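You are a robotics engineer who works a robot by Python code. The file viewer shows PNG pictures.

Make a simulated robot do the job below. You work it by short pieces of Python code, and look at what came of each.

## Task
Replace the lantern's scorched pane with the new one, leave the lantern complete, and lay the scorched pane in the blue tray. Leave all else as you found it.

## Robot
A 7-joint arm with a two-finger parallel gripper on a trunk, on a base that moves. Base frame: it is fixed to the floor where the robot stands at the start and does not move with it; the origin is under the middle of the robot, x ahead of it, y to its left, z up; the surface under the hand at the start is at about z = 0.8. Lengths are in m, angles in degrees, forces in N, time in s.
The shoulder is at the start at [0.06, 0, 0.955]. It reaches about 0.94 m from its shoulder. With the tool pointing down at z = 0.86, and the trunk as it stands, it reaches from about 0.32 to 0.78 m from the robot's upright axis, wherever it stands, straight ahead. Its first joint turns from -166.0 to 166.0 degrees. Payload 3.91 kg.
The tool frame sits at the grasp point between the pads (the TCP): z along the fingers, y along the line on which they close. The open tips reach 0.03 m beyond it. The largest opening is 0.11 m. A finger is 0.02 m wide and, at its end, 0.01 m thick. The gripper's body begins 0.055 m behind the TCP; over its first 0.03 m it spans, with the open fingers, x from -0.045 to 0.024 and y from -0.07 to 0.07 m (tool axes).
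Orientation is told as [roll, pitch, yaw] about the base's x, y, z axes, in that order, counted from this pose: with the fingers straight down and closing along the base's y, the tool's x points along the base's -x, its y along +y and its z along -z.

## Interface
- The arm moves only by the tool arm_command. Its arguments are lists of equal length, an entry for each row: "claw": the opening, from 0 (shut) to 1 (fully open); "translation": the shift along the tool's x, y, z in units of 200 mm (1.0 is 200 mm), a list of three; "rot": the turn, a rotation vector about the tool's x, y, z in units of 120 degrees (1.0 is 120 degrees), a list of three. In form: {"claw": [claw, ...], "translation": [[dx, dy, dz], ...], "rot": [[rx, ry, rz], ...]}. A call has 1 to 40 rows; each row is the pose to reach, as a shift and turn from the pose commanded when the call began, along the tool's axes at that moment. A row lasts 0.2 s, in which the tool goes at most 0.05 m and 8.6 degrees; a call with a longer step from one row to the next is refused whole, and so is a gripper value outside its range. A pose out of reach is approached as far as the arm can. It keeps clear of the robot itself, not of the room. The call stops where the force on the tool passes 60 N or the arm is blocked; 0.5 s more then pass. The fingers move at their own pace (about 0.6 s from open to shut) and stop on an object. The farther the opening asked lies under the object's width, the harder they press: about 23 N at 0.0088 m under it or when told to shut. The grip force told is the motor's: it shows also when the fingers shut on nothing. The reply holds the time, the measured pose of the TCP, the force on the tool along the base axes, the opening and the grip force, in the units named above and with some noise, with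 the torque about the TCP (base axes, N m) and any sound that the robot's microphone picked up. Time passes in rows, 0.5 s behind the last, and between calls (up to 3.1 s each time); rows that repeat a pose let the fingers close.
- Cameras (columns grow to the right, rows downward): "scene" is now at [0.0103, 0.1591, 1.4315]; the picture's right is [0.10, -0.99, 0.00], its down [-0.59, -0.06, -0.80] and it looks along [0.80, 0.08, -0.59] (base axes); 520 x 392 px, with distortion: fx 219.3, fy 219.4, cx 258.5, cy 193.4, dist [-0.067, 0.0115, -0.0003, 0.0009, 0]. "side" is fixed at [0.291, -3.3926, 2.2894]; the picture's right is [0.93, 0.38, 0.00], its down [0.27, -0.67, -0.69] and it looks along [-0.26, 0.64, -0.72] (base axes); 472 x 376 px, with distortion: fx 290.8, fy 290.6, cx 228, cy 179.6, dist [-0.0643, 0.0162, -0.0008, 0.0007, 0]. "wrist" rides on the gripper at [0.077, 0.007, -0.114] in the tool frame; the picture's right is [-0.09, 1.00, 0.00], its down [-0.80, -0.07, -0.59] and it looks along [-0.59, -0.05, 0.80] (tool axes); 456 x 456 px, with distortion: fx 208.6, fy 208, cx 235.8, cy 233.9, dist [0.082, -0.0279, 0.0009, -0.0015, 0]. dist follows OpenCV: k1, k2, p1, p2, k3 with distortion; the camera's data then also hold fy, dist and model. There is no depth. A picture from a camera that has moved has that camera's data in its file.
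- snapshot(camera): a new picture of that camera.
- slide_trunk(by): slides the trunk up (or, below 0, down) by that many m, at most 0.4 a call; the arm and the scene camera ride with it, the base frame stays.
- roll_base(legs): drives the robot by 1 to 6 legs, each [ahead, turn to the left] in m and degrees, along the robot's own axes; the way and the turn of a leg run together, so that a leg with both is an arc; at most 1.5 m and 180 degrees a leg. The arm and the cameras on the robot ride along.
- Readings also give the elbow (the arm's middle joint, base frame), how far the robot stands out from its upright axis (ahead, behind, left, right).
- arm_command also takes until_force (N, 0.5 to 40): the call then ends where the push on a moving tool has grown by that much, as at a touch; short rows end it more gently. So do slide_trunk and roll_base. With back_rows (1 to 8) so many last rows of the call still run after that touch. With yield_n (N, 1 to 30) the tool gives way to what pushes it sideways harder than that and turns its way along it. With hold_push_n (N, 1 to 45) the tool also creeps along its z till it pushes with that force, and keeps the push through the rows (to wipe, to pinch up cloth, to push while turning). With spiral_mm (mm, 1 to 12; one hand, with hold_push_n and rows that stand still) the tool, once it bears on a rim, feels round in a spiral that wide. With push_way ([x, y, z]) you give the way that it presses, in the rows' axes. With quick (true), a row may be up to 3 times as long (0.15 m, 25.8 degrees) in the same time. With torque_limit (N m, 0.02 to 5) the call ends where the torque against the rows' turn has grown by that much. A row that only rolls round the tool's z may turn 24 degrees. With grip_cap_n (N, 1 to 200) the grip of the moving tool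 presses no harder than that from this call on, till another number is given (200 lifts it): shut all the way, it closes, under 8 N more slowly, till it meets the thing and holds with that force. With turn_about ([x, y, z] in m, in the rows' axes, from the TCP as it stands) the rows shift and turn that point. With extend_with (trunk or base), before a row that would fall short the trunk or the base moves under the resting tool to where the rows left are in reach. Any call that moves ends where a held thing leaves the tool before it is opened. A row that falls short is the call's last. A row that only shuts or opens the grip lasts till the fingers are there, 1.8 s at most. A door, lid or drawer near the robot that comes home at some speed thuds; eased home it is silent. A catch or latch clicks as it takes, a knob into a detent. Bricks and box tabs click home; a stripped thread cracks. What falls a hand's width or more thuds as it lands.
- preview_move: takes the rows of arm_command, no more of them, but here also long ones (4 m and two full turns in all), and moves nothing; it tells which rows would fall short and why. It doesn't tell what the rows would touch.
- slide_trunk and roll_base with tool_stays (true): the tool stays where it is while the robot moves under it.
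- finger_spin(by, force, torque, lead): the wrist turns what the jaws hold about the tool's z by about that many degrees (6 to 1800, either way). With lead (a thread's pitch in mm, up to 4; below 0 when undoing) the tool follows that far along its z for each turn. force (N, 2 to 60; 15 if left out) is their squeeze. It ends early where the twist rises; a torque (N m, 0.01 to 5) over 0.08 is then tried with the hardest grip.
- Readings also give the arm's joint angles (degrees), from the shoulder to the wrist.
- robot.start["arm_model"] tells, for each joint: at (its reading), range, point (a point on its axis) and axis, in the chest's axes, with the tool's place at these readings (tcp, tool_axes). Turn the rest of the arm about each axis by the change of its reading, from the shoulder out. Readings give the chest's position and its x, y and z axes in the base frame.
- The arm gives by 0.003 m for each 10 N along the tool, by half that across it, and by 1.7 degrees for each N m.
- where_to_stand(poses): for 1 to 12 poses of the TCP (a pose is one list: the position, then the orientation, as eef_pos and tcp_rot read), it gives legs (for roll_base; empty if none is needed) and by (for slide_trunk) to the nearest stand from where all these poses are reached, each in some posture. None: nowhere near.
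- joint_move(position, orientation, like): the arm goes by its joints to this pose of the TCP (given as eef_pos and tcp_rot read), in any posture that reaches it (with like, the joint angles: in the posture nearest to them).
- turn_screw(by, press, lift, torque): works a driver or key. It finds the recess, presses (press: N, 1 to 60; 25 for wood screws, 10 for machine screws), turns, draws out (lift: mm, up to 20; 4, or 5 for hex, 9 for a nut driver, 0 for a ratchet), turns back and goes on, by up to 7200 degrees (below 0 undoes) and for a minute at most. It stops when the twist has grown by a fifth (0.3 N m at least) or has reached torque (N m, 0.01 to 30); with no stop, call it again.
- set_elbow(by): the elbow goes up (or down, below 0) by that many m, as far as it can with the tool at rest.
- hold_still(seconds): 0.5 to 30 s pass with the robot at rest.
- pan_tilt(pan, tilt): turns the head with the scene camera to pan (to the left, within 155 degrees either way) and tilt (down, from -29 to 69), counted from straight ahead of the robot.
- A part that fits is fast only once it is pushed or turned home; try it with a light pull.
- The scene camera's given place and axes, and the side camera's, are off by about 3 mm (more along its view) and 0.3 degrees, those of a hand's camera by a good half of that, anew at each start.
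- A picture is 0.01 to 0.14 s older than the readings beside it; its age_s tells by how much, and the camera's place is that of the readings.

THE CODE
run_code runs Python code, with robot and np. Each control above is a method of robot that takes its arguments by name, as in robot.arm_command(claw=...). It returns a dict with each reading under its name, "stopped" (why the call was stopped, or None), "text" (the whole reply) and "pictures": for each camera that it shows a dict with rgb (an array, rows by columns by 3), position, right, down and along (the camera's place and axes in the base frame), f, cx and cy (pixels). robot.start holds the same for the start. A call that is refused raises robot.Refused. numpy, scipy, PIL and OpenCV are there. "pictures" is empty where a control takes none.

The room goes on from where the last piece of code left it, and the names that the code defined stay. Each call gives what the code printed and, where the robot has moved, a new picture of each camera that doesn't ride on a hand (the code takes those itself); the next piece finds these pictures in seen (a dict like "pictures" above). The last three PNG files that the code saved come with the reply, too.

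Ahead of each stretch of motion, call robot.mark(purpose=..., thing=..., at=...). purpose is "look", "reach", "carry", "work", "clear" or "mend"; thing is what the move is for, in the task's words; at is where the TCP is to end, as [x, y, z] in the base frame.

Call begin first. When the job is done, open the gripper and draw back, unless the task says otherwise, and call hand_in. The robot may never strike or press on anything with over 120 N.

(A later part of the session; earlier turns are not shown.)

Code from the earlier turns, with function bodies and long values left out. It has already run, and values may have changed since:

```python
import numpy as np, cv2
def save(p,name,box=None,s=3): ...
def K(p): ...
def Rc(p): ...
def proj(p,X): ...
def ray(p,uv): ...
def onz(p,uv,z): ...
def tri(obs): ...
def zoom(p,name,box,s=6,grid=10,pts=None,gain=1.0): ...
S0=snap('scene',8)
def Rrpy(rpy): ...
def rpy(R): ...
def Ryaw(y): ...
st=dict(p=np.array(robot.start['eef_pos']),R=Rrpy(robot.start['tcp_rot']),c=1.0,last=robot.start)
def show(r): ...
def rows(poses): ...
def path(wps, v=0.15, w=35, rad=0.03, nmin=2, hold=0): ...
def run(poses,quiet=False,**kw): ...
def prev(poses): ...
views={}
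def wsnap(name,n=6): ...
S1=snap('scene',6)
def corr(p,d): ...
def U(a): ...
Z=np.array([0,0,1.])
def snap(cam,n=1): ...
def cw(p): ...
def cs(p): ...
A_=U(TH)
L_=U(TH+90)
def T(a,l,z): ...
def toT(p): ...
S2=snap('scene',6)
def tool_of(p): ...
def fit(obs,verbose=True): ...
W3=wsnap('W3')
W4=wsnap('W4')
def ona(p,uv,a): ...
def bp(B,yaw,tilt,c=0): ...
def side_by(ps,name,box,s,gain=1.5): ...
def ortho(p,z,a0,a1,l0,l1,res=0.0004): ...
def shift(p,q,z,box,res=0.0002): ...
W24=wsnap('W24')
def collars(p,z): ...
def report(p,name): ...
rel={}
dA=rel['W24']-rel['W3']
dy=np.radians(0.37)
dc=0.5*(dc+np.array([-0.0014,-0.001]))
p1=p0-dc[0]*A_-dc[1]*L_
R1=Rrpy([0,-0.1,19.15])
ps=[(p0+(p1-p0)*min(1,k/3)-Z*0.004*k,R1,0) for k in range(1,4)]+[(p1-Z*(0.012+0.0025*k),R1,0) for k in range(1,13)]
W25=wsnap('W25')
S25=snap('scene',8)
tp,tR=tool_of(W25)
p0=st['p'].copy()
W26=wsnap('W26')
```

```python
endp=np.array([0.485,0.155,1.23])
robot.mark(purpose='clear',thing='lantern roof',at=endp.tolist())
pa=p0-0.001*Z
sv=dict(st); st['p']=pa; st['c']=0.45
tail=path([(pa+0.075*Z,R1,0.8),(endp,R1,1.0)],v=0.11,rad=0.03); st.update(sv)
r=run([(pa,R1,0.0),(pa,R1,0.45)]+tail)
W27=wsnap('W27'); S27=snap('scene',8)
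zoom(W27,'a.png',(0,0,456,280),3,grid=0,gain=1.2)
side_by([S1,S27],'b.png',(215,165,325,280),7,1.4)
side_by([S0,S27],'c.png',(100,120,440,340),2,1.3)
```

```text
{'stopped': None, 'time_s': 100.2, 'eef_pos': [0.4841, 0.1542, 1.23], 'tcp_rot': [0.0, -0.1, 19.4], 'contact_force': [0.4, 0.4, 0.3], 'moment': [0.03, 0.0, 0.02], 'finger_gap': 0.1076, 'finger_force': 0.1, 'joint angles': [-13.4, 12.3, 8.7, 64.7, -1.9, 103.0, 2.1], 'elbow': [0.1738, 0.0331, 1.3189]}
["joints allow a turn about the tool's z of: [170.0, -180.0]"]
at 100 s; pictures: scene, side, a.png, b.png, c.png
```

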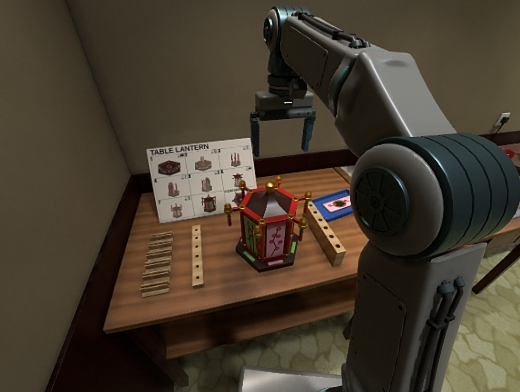

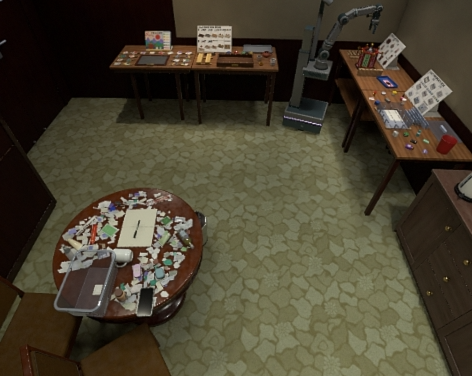

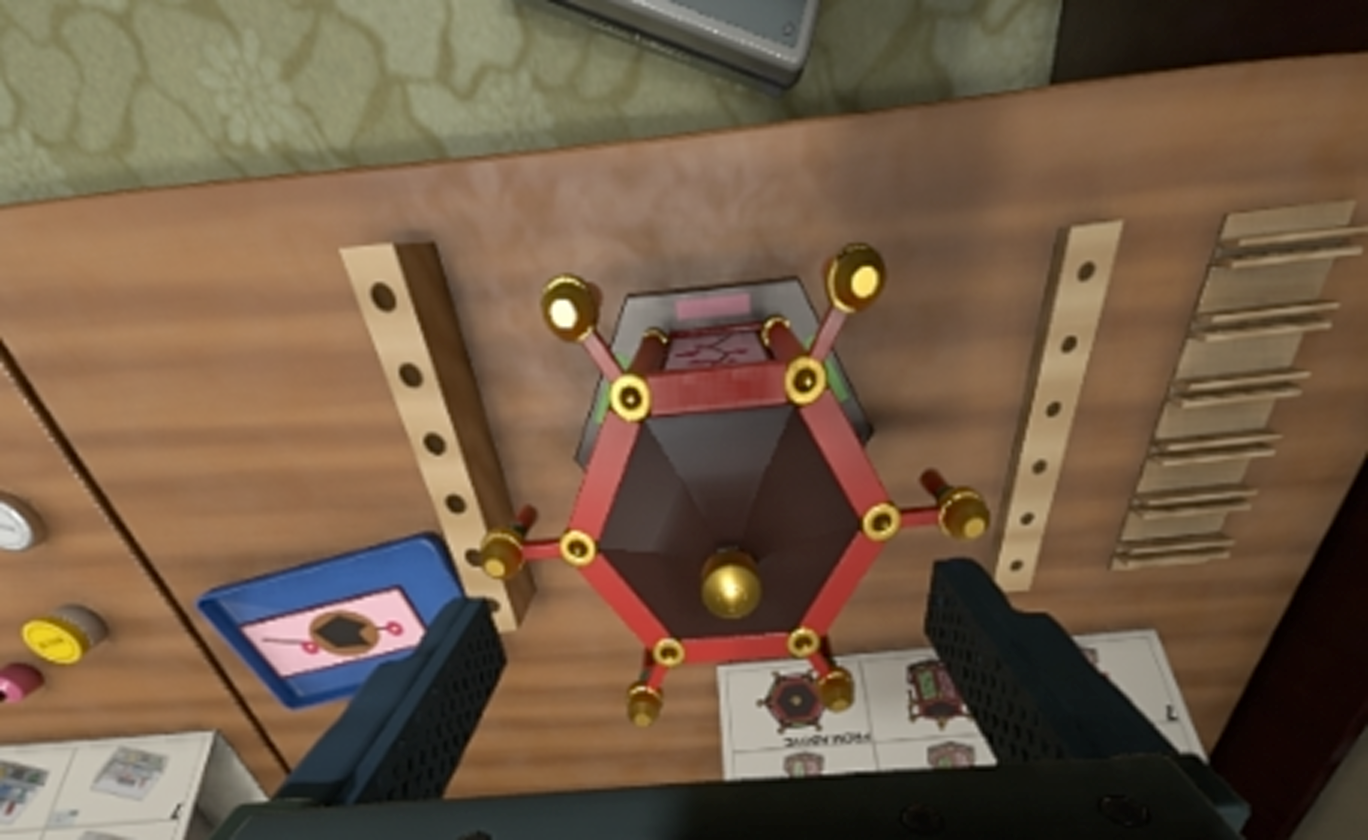

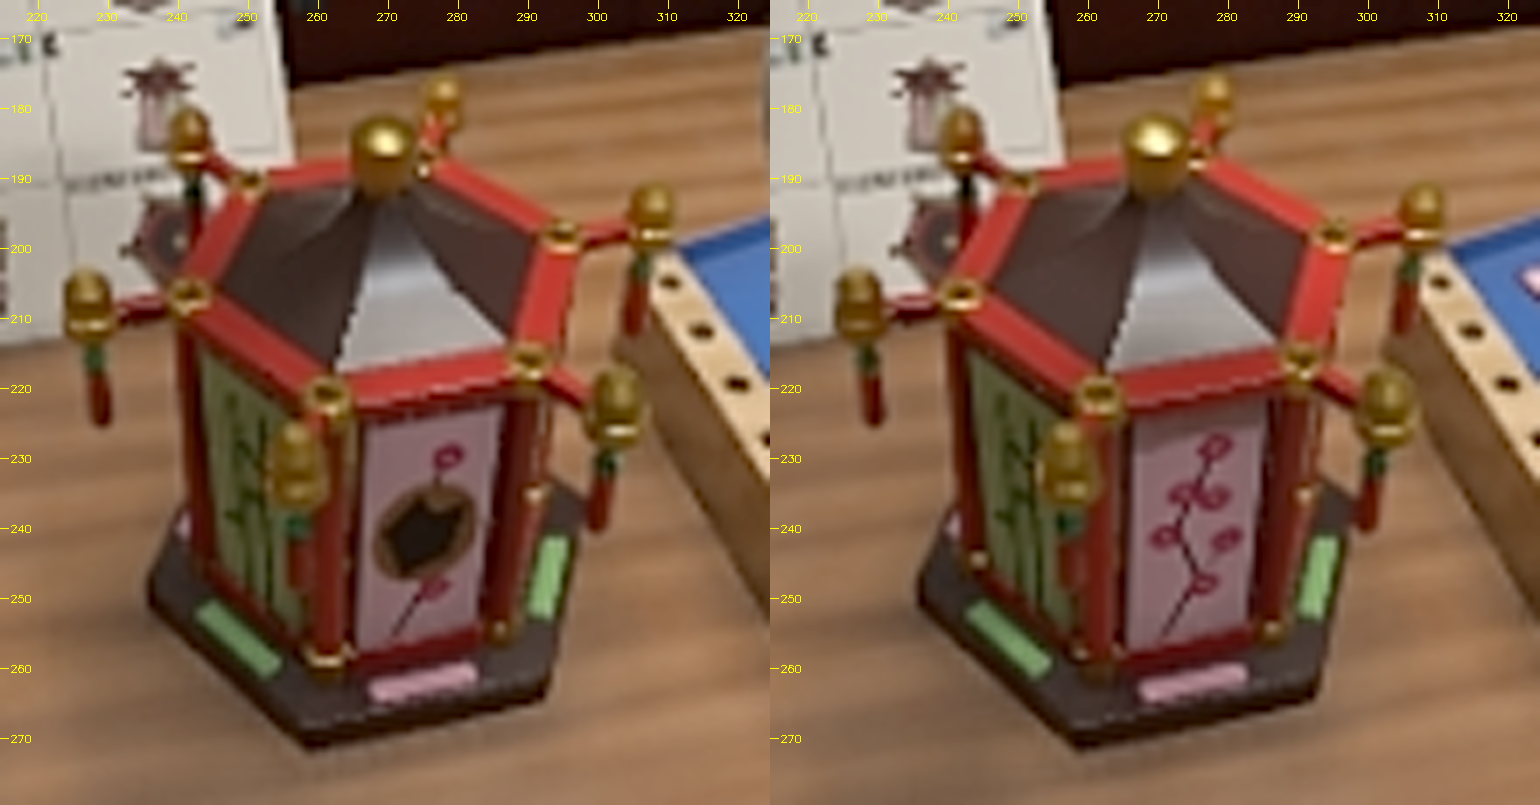

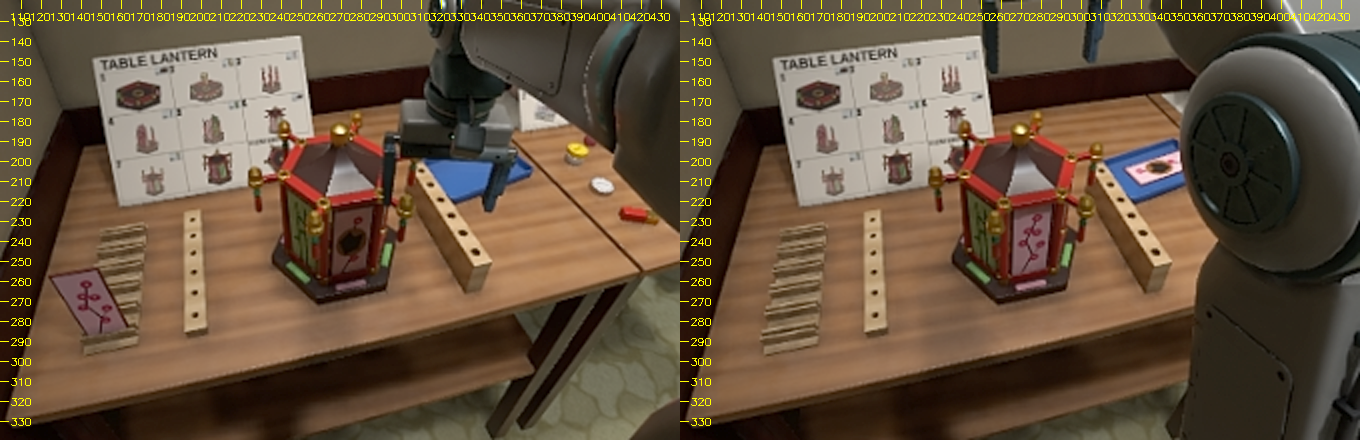

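Request:
hand_in()

```text
Handed in.
```

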